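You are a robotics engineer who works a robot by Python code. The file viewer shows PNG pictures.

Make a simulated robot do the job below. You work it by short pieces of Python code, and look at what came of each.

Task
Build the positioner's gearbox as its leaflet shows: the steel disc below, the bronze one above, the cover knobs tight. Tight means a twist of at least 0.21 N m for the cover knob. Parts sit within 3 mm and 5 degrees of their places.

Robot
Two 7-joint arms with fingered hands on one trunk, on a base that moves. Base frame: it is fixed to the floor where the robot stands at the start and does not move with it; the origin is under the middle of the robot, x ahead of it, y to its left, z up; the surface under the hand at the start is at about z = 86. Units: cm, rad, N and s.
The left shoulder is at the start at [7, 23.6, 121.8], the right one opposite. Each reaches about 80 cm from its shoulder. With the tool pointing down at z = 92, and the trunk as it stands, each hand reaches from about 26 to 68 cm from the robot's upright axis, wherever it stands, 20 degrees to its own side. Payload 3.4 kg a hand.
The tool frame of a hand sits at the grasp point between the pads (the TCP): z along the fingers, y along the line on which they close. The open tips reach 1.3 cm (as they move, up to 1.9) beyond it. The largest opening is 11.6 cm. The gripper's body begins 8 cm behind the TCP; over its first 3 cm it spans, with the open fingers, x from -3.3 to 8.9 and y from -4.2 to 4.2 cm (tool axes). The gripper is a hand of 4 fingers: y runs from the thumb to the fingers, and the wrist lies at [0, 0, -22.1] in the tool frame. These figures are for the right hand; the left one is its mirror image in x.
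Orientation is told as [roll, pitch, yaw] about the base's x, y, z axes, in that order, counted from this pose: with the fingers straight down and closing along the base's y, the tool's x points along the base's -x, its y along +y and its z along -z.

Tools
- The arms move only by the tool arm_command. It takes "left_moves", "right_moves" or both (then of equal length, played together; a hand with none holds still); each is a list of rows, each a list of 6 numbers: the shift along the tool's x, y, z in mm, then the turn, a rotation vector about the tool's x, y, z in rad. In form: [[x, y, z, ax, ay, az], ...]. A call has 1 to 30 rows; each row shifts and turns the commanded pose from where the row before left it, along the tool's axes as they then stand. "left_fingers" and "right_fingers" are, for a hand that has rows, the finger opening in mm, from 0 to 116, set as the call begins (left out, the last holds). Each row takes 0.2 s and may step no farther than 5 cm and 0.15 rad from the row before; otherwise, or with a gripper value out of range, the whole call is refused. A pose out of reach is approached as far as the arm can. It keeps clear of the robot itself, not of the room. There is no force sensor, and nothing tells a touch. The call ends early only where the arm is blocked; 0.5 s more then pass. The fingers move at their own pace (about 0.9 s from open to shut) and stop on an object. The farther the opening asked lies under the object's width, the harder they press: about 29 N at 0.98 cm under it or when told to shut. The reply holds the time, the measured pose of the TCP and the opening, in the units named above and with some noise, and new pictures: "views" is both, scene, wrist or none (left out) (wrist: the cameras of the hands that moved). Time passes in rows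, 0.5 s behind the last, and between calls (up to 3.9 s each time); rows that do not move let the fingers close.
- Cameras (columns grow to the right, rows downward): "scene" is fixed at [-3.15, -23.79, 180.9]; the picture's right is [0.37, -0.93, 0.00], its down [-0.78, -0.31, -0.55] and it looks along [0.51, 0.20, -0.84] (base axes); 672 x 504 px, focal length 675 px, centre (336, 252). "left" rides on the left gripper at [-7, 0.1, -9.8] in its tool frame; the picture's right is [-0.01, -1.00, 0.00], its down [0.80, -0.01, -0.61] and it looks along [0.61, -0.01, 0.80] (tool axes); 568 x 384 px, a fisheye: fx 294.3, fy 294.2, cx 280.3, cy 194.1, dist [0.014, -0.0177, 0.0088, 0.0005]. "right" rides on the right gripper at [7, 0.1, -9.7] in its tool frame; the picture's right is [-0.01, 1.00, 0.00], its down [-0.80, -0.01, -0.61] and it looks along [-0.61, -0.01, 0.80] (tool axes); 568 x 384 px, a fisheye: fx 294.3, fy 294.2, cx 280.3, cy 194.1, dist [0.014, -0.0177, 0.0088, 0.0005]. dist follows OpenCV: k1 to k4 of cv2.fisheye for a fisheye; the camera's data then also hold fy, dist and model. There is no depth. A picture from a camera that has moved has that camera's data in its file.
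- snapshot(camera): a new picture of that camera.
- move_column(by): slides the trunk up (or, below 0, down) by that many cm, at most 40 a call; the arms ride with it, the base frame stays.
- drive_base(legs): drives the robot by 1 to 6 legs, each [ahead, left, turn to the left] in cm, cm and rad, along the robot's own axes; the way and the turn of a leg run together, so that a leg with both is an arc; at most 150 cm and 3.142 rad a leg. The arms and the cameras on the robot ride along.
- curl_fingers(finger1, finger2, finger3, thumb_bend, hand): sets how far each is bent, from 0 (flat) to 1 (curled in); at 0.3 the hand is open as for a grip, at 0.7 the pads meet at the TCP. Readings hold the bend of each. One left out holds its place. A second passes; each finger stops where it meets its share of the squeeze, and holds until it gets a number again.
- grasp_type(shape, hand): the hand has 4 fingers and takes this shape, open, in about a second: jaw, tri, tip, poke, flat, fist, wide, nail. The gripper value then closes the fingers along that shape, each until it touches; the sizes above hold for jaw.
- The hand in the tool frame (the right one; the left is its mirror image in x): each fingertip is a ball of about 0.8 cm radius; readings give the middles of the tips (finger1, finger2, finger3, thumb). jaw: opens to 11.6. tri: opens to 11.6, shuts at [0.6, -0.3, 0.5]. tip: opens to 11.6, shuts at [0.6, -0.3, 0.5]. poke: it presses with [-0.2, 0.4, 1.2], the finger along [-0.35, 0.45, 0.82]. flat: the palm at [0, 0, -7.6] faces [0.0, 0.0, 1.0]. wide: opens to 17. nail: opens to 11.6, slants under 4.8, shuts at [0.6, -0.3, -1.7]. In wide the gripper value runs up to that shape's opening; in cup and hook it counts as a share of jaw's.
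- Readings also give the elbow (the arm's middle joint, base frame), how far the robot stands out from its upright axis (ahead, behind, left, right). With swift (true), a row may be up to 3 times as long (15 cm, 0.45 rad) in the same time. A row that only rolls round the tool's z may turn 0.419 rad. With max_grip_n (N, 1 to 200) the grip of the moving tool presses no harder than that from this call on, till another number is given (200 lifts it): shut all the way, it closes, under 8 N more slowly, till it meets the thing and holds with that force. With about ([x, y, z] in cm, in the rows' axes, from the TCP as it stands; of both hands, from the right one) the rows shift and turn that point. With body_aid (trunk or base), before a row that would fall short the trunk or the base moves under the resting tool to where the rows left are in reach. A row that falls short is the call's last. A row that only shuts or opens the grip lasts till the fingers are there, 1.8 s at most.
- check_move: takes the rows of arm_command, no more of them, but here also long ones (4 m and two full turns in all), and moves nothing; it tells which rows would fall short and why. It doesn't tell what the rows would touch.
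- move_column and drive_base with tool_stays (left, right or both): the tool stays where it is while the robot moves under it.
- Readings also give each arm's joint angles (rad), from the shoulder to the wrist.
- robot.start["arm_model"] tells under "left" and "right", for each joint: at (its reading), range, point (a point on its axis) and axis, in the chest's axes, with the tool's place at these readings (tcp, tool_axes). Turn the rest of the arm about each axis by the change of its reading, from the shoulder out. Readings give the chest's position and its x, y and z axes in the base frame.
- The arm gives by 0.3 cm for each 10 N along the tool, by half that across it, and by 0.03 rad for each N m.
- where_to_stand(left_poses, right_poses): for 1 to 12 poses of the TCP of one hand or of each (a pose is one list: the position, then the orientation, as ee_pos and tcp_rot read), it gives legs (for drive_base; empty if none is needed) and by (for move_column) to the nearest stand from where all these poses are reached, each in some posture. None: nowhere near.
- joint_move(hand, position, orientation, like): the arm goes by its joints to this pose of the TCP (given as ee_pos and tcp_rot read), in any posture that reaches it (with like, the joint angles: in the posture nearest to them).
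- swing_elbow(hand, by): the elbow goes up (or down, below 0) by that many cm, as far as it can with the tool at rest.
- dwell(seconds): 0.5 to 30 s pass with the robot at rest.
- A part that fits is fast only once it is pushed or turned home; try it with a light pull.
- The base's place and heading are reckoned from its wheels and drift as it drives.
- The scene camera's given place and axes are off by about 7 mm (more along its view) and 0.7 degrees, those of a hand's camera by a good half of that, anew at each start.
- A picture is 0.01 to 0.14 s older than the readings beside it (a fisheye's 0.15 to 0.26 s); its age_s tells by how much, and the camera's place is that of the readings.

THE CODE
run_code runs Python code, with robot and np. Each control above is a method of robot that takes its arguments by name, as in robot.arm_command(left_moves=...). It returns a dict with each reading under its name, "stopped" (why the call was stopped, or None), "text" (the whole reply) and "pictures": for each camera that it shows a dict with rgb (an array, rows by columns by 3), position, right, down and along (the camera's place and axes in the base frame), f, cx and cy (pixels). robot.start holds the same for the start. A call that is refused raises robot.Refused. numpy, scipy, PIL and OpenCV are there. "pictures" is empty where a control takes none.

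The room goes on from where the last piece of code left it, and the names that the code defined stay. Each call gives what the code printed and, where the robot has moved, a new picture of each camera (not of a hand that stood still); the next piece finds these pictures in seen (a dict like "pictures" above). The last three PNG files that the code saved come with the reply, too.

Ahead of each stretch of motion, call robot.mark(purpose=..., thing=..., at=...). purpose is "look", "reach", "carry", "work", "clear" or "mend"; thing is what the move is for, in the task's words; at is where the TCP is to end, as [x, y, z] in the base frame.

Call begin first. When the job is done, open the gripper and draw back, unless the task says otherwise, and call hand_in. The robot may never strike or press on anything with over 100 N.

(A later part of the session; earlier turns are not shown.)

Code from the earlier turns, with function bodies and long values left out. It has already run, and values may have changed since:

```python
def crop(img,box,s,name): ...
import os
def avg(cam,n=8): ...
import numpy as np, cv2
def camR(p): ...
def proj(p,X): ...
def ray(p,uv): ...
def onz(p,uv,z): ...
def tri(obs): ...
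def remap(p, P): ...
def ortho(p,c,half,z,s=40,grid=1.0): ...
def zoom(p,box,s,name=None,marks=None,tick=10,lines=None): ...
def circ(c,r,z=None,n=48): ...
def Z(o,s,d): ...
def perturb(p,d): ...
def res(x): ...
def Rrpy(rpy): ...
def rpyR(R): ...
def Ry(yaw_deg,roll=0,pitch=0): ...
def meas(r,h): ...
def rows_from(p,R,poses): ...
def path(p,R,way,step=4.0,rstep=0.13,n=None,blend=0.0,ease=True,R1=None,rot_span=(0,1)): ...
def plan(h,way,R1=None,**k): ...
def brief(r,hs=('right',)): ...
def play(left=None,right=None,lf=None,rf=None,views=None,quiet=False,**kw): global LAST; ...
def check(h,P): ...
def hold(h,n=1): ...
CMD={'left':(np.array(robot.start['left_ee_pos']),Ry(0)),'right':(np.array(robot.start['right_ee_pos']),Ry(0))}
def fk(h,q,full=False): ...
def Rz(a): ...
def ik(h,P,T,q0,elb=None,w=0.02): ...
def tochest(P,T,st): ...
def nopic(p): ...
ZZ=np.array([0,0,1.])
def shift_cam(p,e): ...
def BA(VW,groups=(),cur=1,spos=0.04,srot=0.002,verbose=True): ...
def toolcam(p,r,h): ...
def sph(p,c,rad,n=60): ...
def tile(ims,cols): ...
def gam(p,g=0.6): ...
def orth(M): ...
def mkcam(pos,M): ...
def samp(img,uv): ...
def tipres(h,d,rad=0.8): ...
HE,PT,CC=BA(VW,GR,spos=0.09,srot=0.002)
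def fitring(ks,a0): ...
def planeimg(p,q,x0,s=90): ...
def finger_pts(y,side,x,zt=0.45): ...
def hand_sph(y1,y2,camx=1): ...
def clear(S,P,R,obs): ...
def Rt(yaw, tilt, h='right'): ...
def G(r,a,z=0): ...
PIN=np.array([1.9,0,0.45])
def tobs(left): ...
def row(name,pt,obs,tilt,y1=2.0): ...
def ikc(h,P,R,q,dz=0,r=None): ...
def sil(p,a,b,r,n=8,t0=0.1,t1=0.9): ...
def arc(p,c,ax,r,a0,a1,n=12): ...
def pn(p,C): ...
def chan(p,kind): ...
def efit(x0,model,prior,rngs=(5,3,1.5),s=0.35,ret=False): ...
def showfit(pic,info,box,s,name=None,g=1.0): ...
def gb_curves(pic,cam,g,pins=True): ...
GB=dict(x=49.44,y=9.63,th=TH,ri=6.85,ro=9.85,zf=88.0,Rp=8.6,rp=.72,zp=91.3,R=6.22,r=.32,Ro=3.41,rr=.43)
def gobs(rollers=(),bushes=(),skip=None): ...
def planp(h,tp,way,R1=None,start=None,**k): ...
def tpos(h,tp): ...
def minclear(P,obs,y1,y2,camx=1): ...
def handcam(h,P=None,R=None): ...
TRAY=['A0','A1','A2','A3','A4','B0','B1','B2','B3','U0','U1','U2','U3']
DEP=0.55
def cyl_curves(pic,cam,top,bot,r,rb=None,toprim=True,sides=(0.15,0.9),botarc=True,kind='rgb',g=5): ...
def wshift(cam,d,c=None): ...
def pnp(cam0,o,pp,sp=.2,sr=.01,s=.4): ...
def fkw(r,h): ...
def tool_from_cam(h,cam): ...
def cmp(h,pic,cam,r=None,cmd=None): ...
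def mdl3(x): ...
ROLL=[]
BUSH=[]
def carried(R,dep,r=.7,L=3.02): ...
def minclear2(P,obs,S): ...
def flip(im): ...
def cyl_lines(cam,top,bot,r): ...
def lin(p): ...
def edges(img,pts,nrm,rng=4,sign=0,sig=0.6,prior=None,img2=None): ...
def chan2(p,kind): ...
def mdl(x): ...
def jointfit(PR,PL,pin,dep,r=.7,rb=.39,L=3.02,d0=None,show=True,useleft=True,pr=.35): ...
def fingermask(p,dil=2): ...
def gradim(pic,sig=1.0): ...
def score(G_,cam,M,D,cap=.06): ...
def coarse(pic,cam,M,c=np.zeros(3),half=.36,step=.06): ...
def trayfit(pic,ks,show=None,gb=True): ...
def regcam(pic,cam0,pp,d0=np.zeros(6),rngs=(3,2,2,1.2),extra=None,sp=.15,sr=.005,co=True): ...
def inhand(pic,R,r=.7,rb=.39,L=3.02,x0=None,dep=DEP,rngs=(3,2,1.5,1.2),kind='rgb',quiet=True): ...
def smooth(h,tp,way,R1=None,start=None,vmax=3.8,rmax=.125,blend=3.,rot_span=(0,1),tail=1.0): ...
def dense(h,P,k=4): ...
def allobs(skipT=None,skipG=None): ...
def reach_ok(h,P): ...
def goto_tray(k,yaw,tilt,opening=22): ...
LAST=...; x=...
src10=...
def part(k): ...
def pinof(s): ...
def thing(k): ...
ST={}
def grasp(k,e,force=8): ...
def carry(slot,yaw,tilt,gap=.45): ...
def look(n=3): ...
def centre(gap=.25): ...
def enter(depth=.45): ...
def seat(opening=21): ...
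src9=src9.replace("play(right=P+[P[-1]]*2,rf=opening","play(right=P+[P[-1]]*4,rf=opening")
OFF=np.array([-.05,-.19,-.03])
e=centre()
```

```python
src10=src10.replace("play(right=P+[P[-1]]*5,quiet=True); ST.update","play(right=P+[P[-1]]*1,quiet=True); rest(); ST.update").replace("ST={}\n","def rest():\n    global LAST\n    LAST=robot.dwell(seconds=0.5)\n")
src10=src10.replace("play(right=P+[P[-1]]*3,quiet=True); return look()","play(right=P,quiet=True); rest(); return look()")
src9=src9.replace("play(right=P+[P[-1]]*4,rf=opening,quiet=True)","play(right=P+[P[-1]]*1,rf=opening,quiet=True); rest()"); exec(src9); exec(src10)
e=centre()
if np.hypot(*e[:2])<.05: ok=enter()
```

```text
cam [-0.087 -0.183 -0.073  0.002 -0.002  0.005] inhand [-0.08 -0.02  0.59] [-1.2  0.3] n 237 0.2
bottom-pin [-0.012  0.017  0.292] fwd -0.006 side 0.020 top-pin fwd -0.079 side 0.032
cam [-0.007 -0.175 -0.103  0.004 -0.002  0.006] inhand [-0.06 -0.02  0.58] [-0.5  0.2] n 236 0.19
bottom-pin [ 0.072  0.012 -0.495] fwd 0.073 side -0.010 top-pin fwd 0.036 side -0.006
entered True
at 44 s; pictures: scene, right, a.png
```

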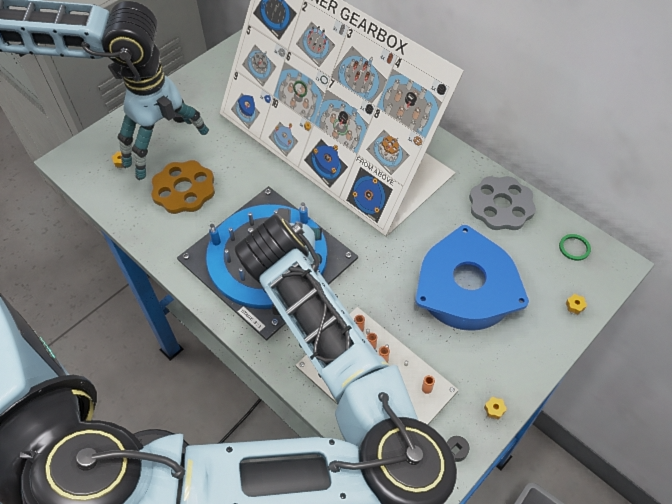

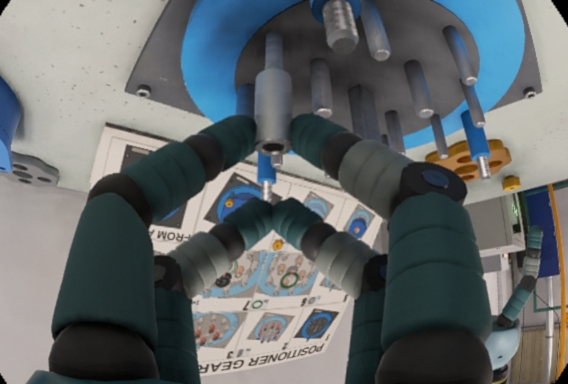

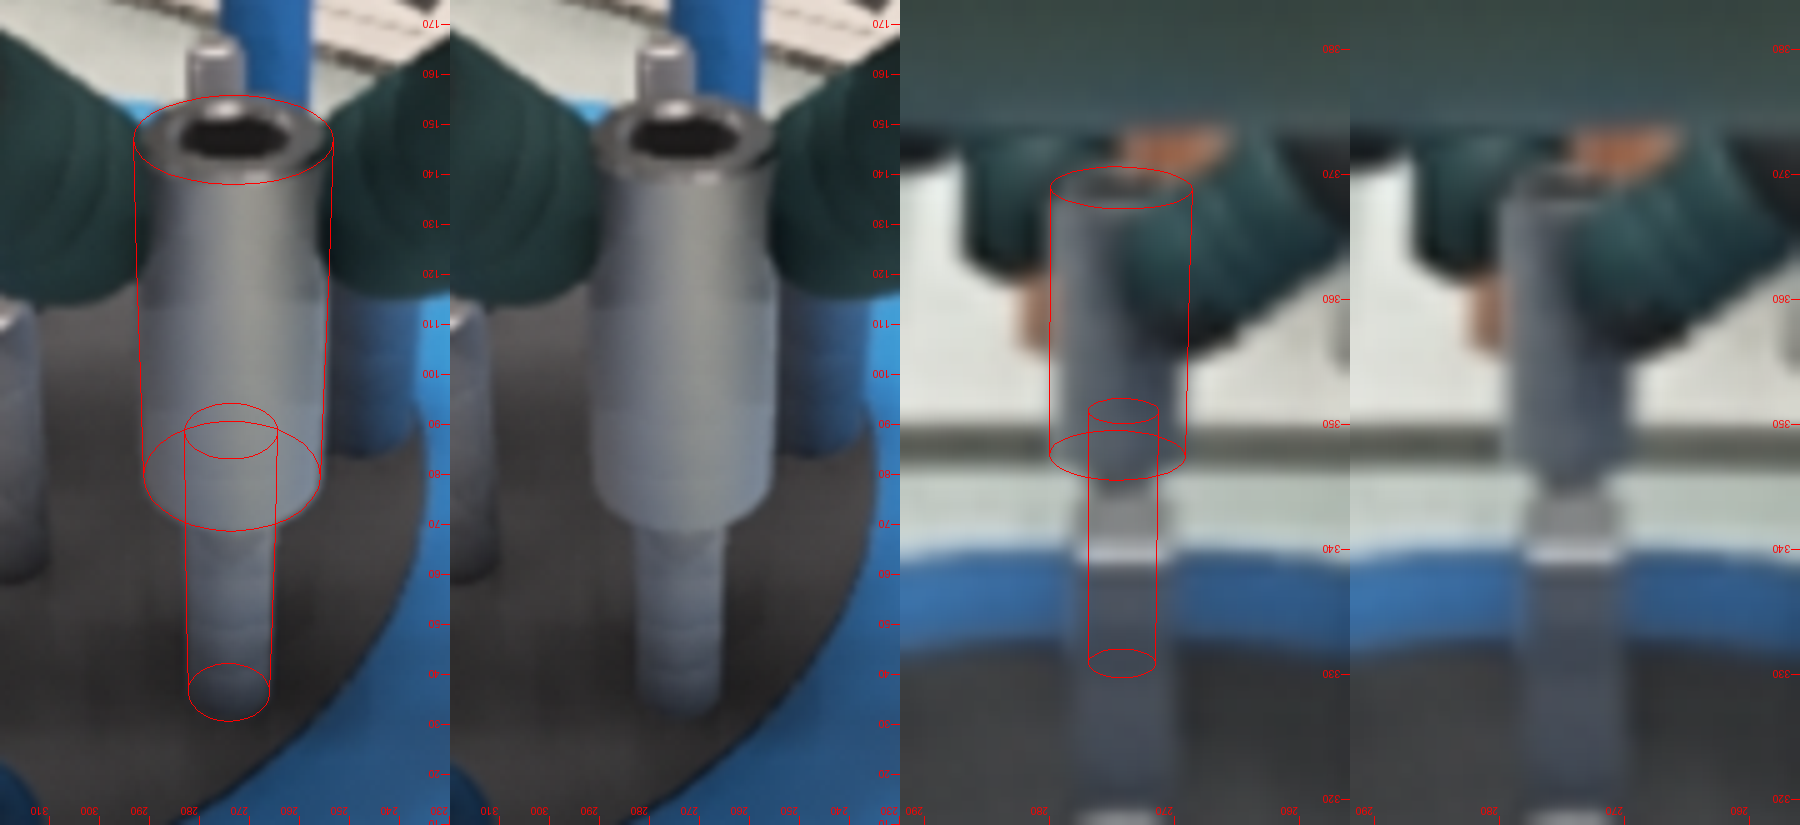

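```python
seat()
e=goto_tray('A2',60,36)
```

```text
release 0.25 above the seat, clear 0.43
rows 10 clear start 0.39 mid 1.14 end 0.40
trayfit [-0.05 -0.49 -0.03] [-0.022 -0.462 -0.073  0.002 -0.005  0.004] 432 0.23
pinch error [ 0.03 -0.27 -0.04]
at 49 s; pictures: scene, right, c.png, a.png
```

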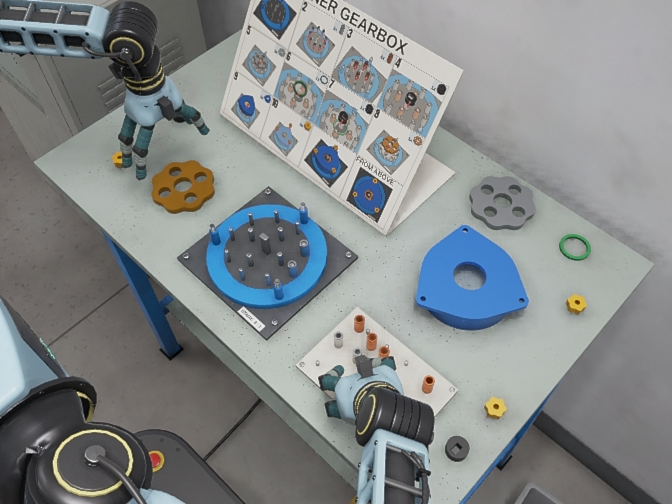

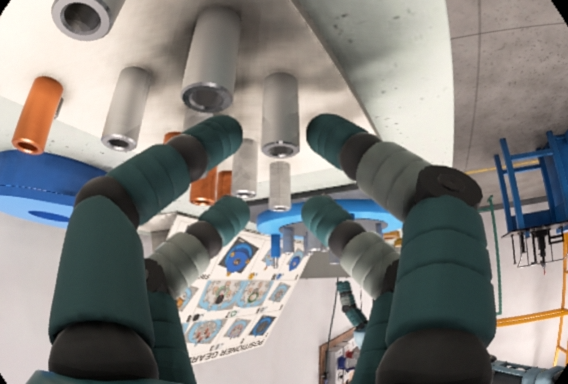

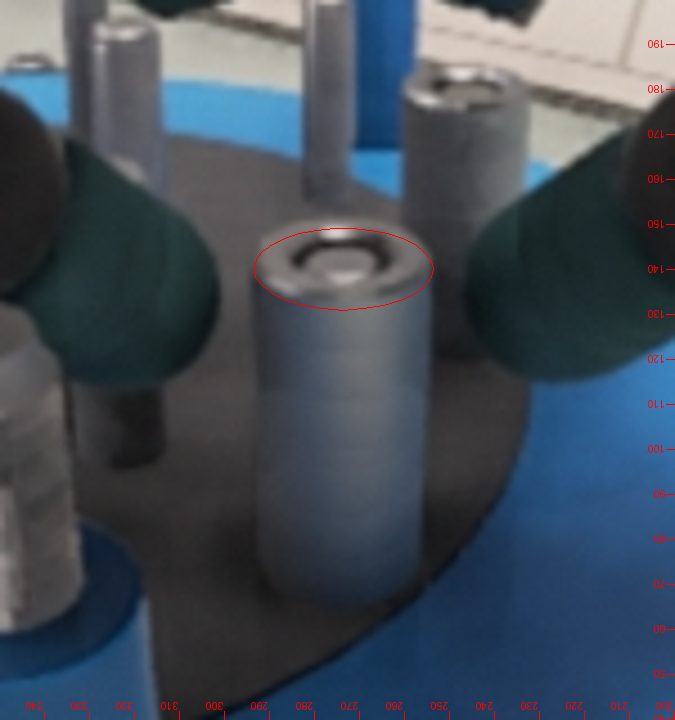

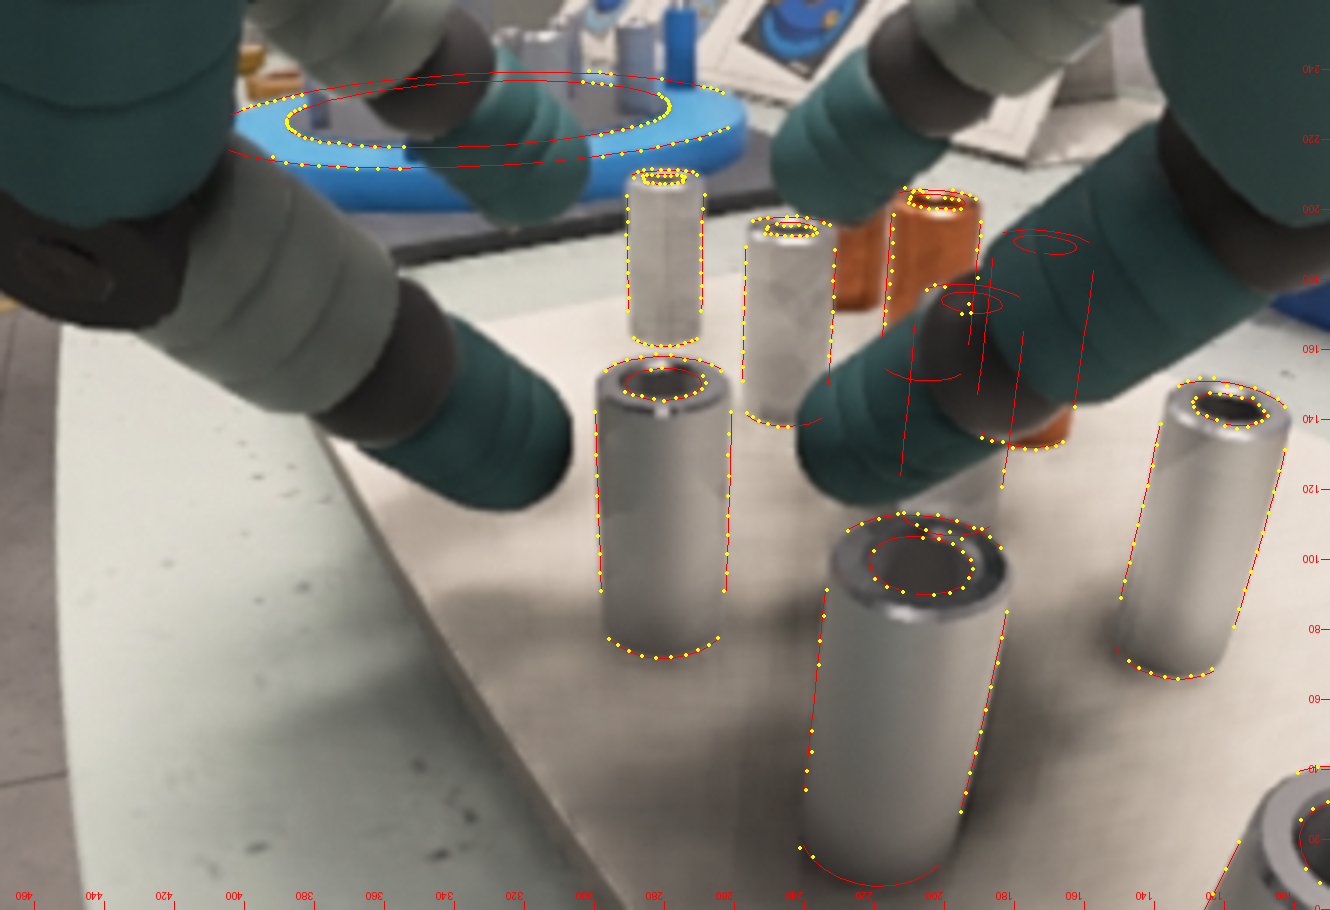

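```python
brief(LAST)
pic=avg('right',1); x,info,cam=trayfit(pic,TRAY)
rest(); brief(LAST)
pic=avg('right',2); x,info,cam=trayfit(pic,TRAY)
e=tpos('right',PIN)+x[:3]-(PT['A2']-DEP*ZZ); print(e)
grasp('A2',e)
e=carry(('P',6),60,36); brief(LAST)
for i in range(2):
    rest(); brief(LAST); e=look(2)
```

```text
right t=49.3 pos [ 32.67 -11.66  90.87] rpy [  0.   -36.44  37.47] err [ 0.03 -0.37  0.04] [ 0.27 -0.35  0.23] w 2.27 stopped None
   tips [[1.84, 1.95, 0.48], [-1.88, 1.94, 0.52], [-1.85, -1.84, 0.41], [1.78, -1.87, 0.52]] q [1.087, 1.587, -1.56, 2.189, 1.665, -0.641, -2.192]
trayfit [-0.11 -0.49 -0.03] [-0.024 -0.464 -0.072  0.002 -0.005  0.004] 427 0.26
right t=49.8 pos [ 32.67 -11.66  90.88] rpy [ -0.11 -36.44  37.47] err [ 0.03 -0.37  0.05] [ 0.19 -0.41  0.16] w 2.27 stopped None
   tips [[1.84, 1.95, 0.48], [-1.88, 1.94, 0.52], [-1.85, -1.84, 0.41], [1.78, -1.87, 0.52]] q [1.087, 1.587, -1.559, 2.189, 1.665, -0.641, -2.192]
trayfit [-0.11 -0.49 -0.03] [-0.03  -0.481 -0.066  0.002 -0.005  0.004] 418 0.22
[ 0.02023408 -0.29076052 -0.0356554 ]
grip 0.78 [[1.91, 1.3, 0.44], [-1.91, 0.59, 0.17], [-1.93, -0.59, 0.19], [1.8, -1.18, 0.54]]
inhand fwd,side,dep [-0.013  0.019  0.592] lean [0.9 4.2] sd [0.041 0.009 0.02  0.012 0.006] 48 0.28
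rows 12 zt 96.6 clear start 1.06 rest 0.75
cam [-0.021 -0.113 -0.063  0.     0.001  0.004] inhand [-0.1   0.06  0.62] [-1.3  2.8] n 209 0.22
bottom-pin [0.022 0.001 0.452] fwd 0.018 side -0.013 top-pin fwd -0.047 side 0.133
right t=56.5 pos [45.09  7.71 95.39] rpy [  0.06 -36.04  37.47] err [ 0.12 -0.02 -0.1 ] [ 0.06 -0.    0.26] w 0.77 stopped None
   tips [[1.91, 1.3, 0.44], [-1.91, 0.59, 0.17], [-1.93, -0.59, 0.19], [1.8, -1.18, 0.54]] q [1.218, 0.838, -1.513, 2.135, 1.086, -0.935, -1.25]
right t=57.0 pos [45.1   7.71 95.39] rpy [  0.06 -36.04  37.47] err [ 0.13 -0.02 -0.1 ] [ 0.06 -0.    0.26] w 0.77 stopped None
   tips [[1.91, 1.3, 0.44], [-1.91, 0.59, 0.17], [-1.93, -0.59, 0.19], [1.8, -1.18, 0.54]] q [1.218, 0.838, -1.513, 2.135, 1.086, -0.935, -1.25]
cam [-0.009 -0.104 -0.065 -0.001  0.001  0.005] inhand [-0.04  0.05  0.61] [0.2 2.5] n 204 0.2
bottom-pin [0.034 0.01  0.434] fwd 0.033 side -0.012 top-pin fwd 0.048 side 0.121
right t=57.5 pos [45.09  7.71 95.39] rpy [  0.06 -36.04  37.47] err [ 0.12 -0.02 -0.1 ] [ 0.06 -0.    0.26] w 0.77 stopped None
   tips [[1.91, 1.3, 0.44], [-1.91, 0.59, 0.17], [-1.93, -0.59, 0.19], [1.8, -1.18, 0.54]] q [1.218, 0.838, -1.513, 2.135, 1.086, -0.935, -1.25]
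cam [-0.005 -0.106 -0.073 -0.     0.001  0.005] inhand [-0.17  0.06  0.65] [-2.6  2.8] n 208 0.21
bottom-pin [0.029 0.003 0.47 ] fwd 0.025 side -0.015 top-pin fwd -0.110 side 0.128
at 58 s; pictures: scene, right, b.png, a.png
```

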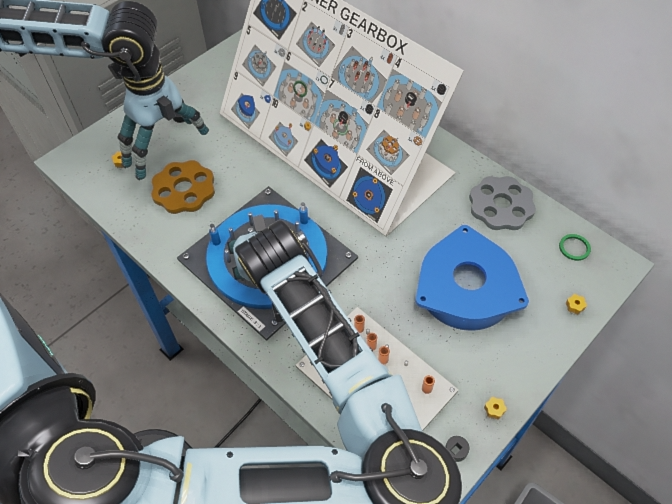

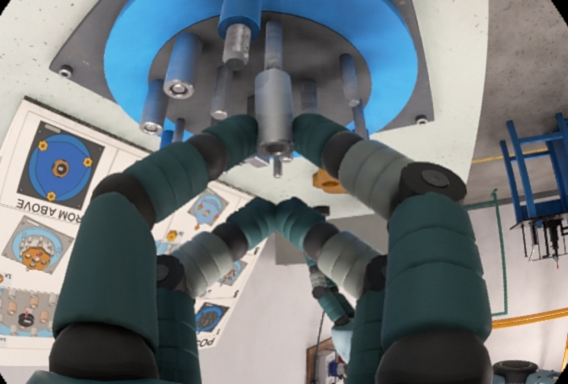

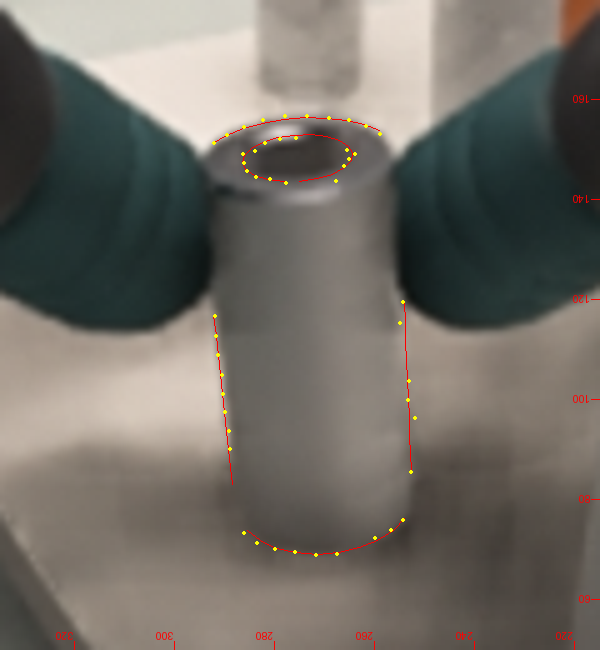

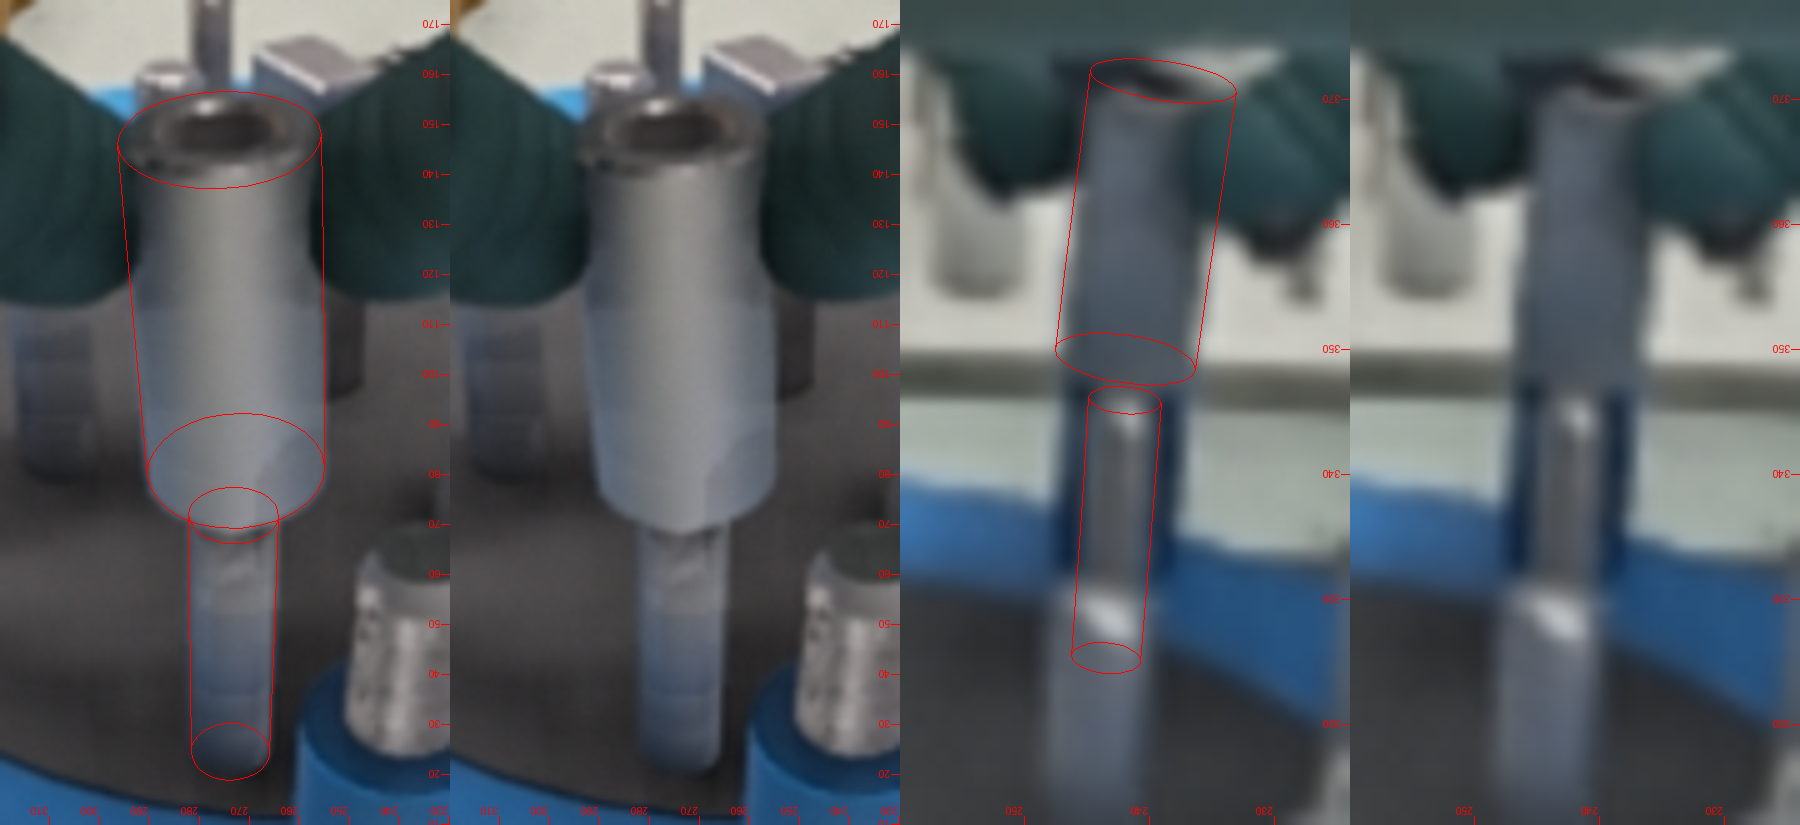

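```python
src10=src10.replace("hov=pin+(gap+3.02-dep)*ZZ-OFF","hov=pin+(gap+.6+3.02-dep)*ZZ-OFF").replace("play(right=P+[P[-1]]*1,quiet=True); rest(); ST.update","play(right=P,quiet=True); P=planp('right',PIN,[hov-.6*ZZ],n=2); play(right=P,quiet=True); rest(); ST.update").replace("gap=.45","gap=.4")
src9=src9.replace("[*g[:2],93.3],g],R","[*g[:2],93.3],g+1.3*ZZ],R").replace("D=[(q+OFF,Q) for q,Q in dense('right',P)]; y","P2=planp('right',PIN,[g],n=3,start=P[-1]); D=[(q+OFF,Q) for q,Q in dense('right',P+P2)]; y").replace("at=list(P[-1][0]))","at=list(P2[-1][0]))").replace("r=play(right=P+[P[-1]]*1,rf=opening,quiet=True); rest()","play(right=P,rf=opening,quiet=True); play(right=P2,quiet=True); rest()")
exec(src9); exec(src10)
e=centre()
if np.hypot(*e[:2])<.06: ok=enter()
```

```text
cam [-0.043 -0.061 -0.086  0.002  0.001  0.005] inhand [-0.18  0.06  0.66] [-2.8  2.7] n 202 0.21
bottom-pin [-0.046  0.044  0.248] fwd -0.010 side 0.063 top-pin fwd -0.159 side 0.197
at 59 s; pictures: scene, a.png
```

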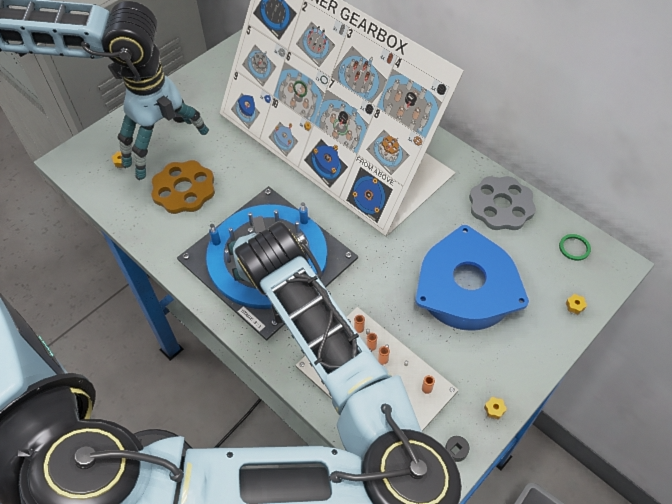

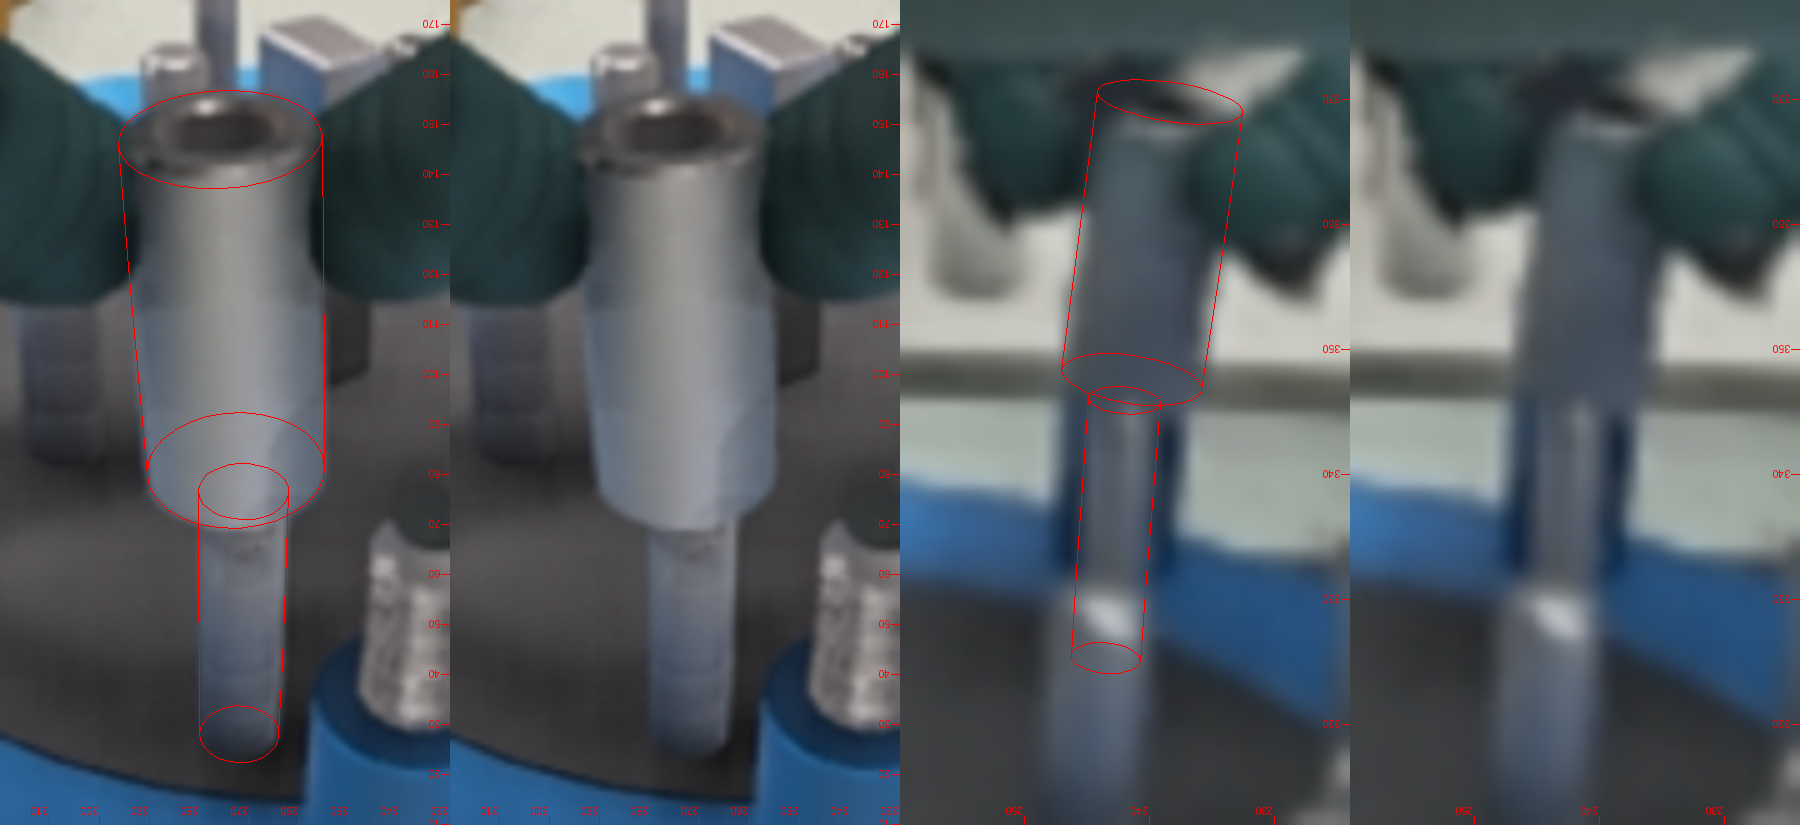

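```python
ok=enter()
if ok:
    os.replace('a.png','b.png'); seat(); e=goto_tray('A3',60,36)
```

```text
cam [ 0.029 -0.049  0.001  0.001  0.001  0.004] inhand [-0.19  0.05  0.66] [-2.5  2.5] n 194 0.2
bottom-pin [ 0.051  0.003 -0.363] fwd 0.043 side -0.028 top-pin fwd -0.089 side 0.098
entered True
release 0.25 above the seat, clear 0.27
rows 11 clear start 0.30 mid 0.45 end 0.40
trayfit [ 0.01 -0.13 -0.15] [-0.162 -0.204 -0.076 -0.004 -0.004  0.002] 350 0.21
pinch error [-0.11 -0.01 -0.05]
at 67 s; pictures: scene, right, b.png, c.png, a.png
```

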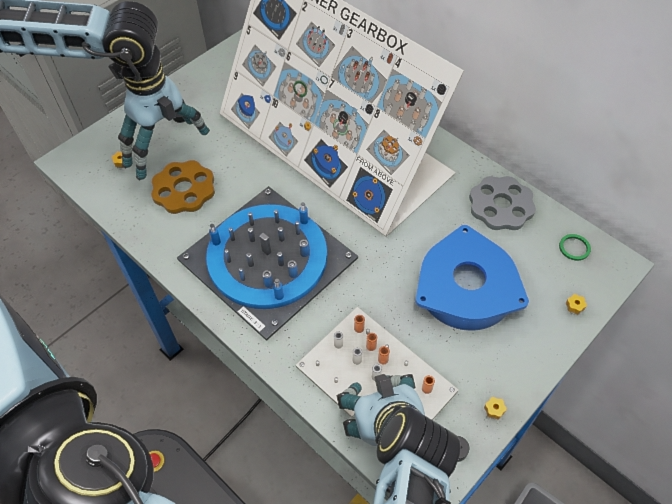

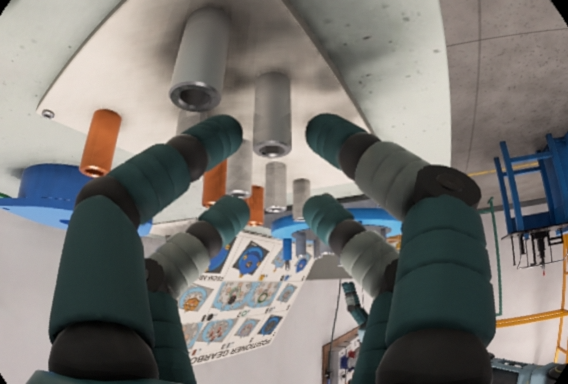

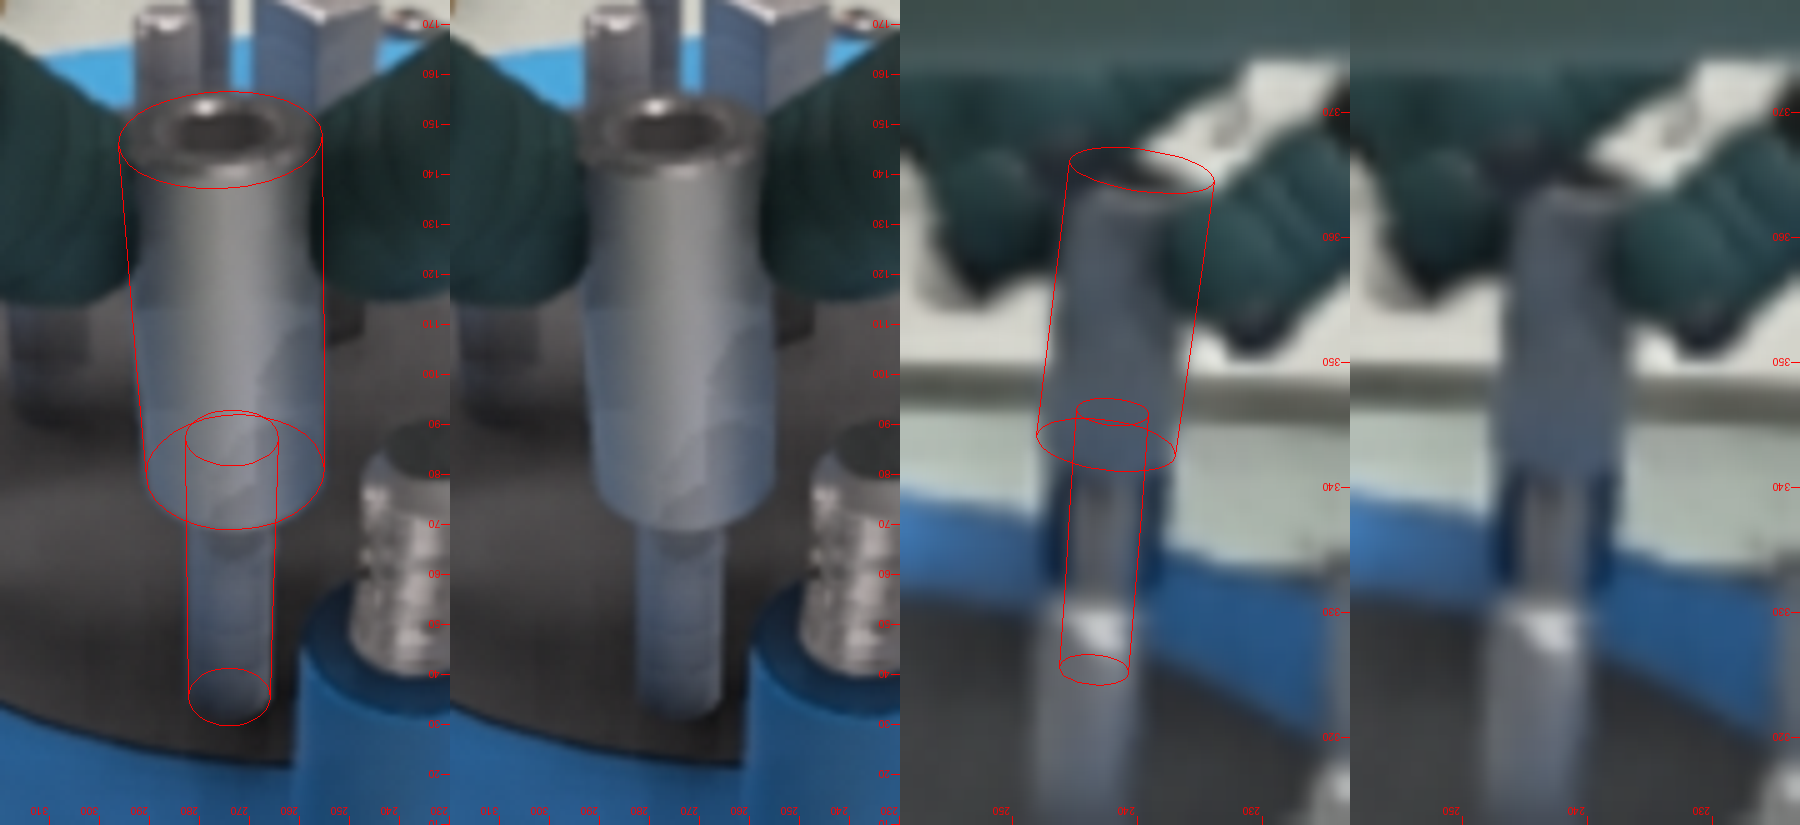

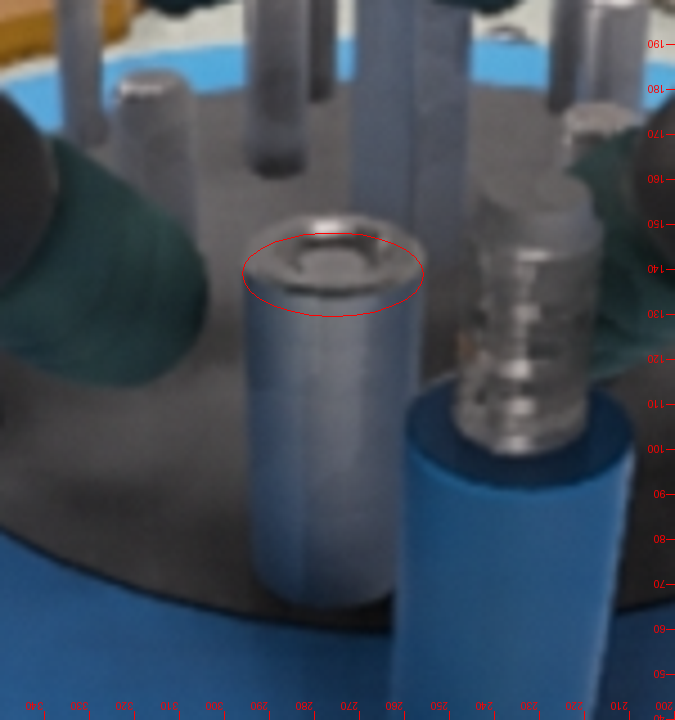

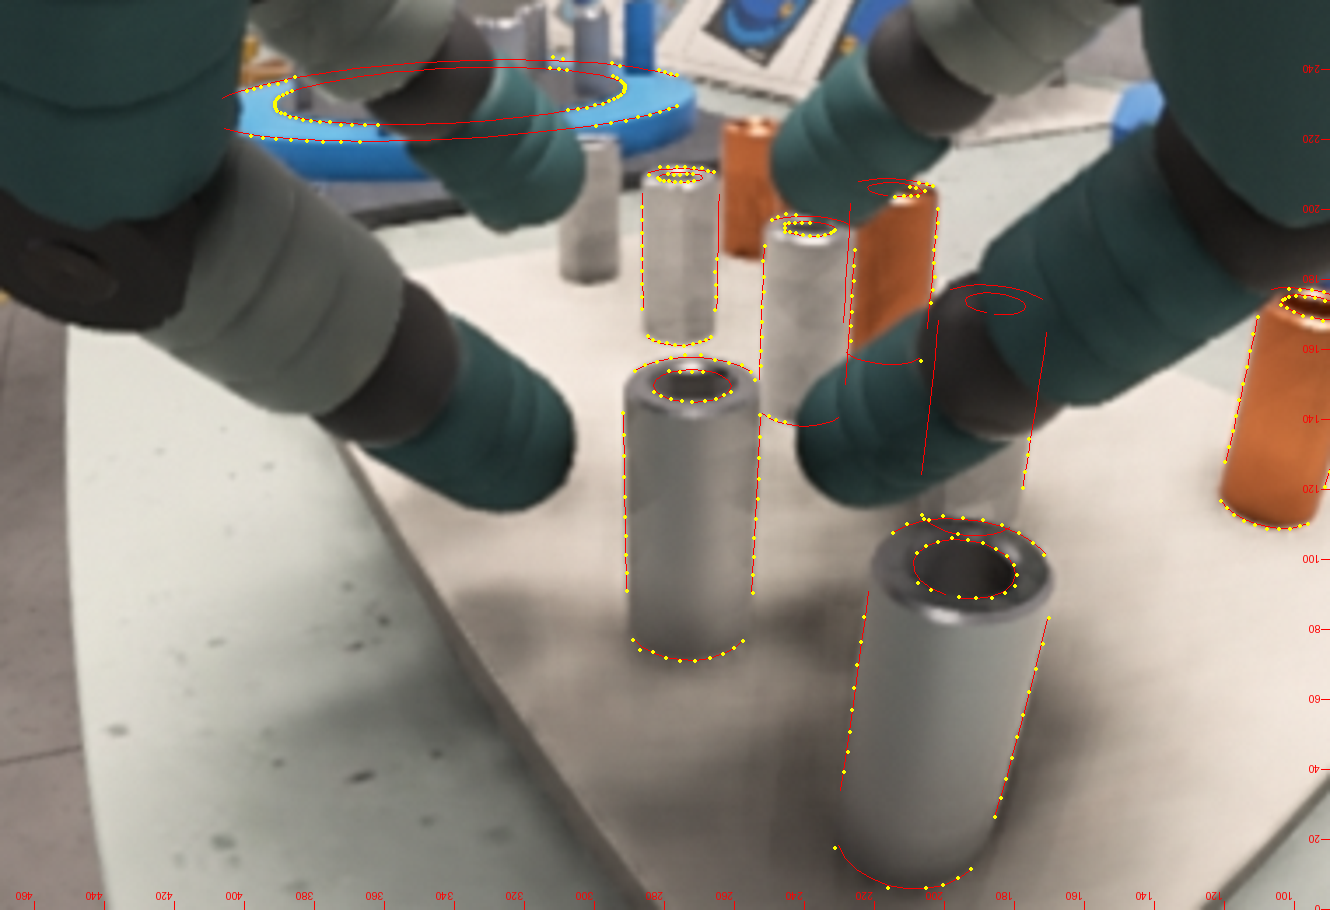

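```python
def place(slot,yaw,tilt,thr=.09):
    e=carry(slot,yaw,tilt); n=0
    while np.hypot(*e[:2])>thr and n<2 and np.hypot(*e[:2])<.5: e=centre(); n+=1
    return np.hypot(*e[:2])<=thr and enter()
grasp('A3',e); ok=place(('P',1),15,36)
```

```text
grip 1.06 [[1.83, 1.15, 0.4], [-1.93, 0.48, 0.2], [-1.84, -0.72, 0.23], [1.92, -1.22, 0.4]]
inhand fwd,side,dep [-0.046  0.02   0.547] lean [-0.4  0. ] sd [0.034 0.005 0.019 0.007 0.004] 58 0.21
rows 14 zt 94.6 clear start 1.10 rest 0.61
cam [-0.093  0.293  0.034  0.003  0.002  0.012] inhand [-0.07 -0.01  0.57] [-1.7  0.6] n 165 0.21
bottom-pin [-0.052  0.458  0.485] fwd -0.113 side 0.447 top-pin fwd -0.196 side 0.467
cam [-0.199  0.198  0.083  0.008 -0.001  0.017] inhand [-0.02 -0.01  0.54] [-1.   0.5] n 166 0.24
bottom-pin [-0.076 -0.085  0.271] fwd -0.064 side -0.094 top-pin fwd -0.117 side -0.093
<string>:5: RuntimeWarning: invalid value encountered in sqrt
cam [-0.135 -0.184 -0.116  0.006 -0.006  0.01 ] inhand [-0.14 -0.01  0.61] [-2.4  0.4] n 161 0.19
bottom-pin [ 0.015 -0.371  0.125] fwd 0.065 side -0.366 top-pin fwd -0.075 side -0.367
at 76 s; pictures: scene, right, b.png, a.png
```

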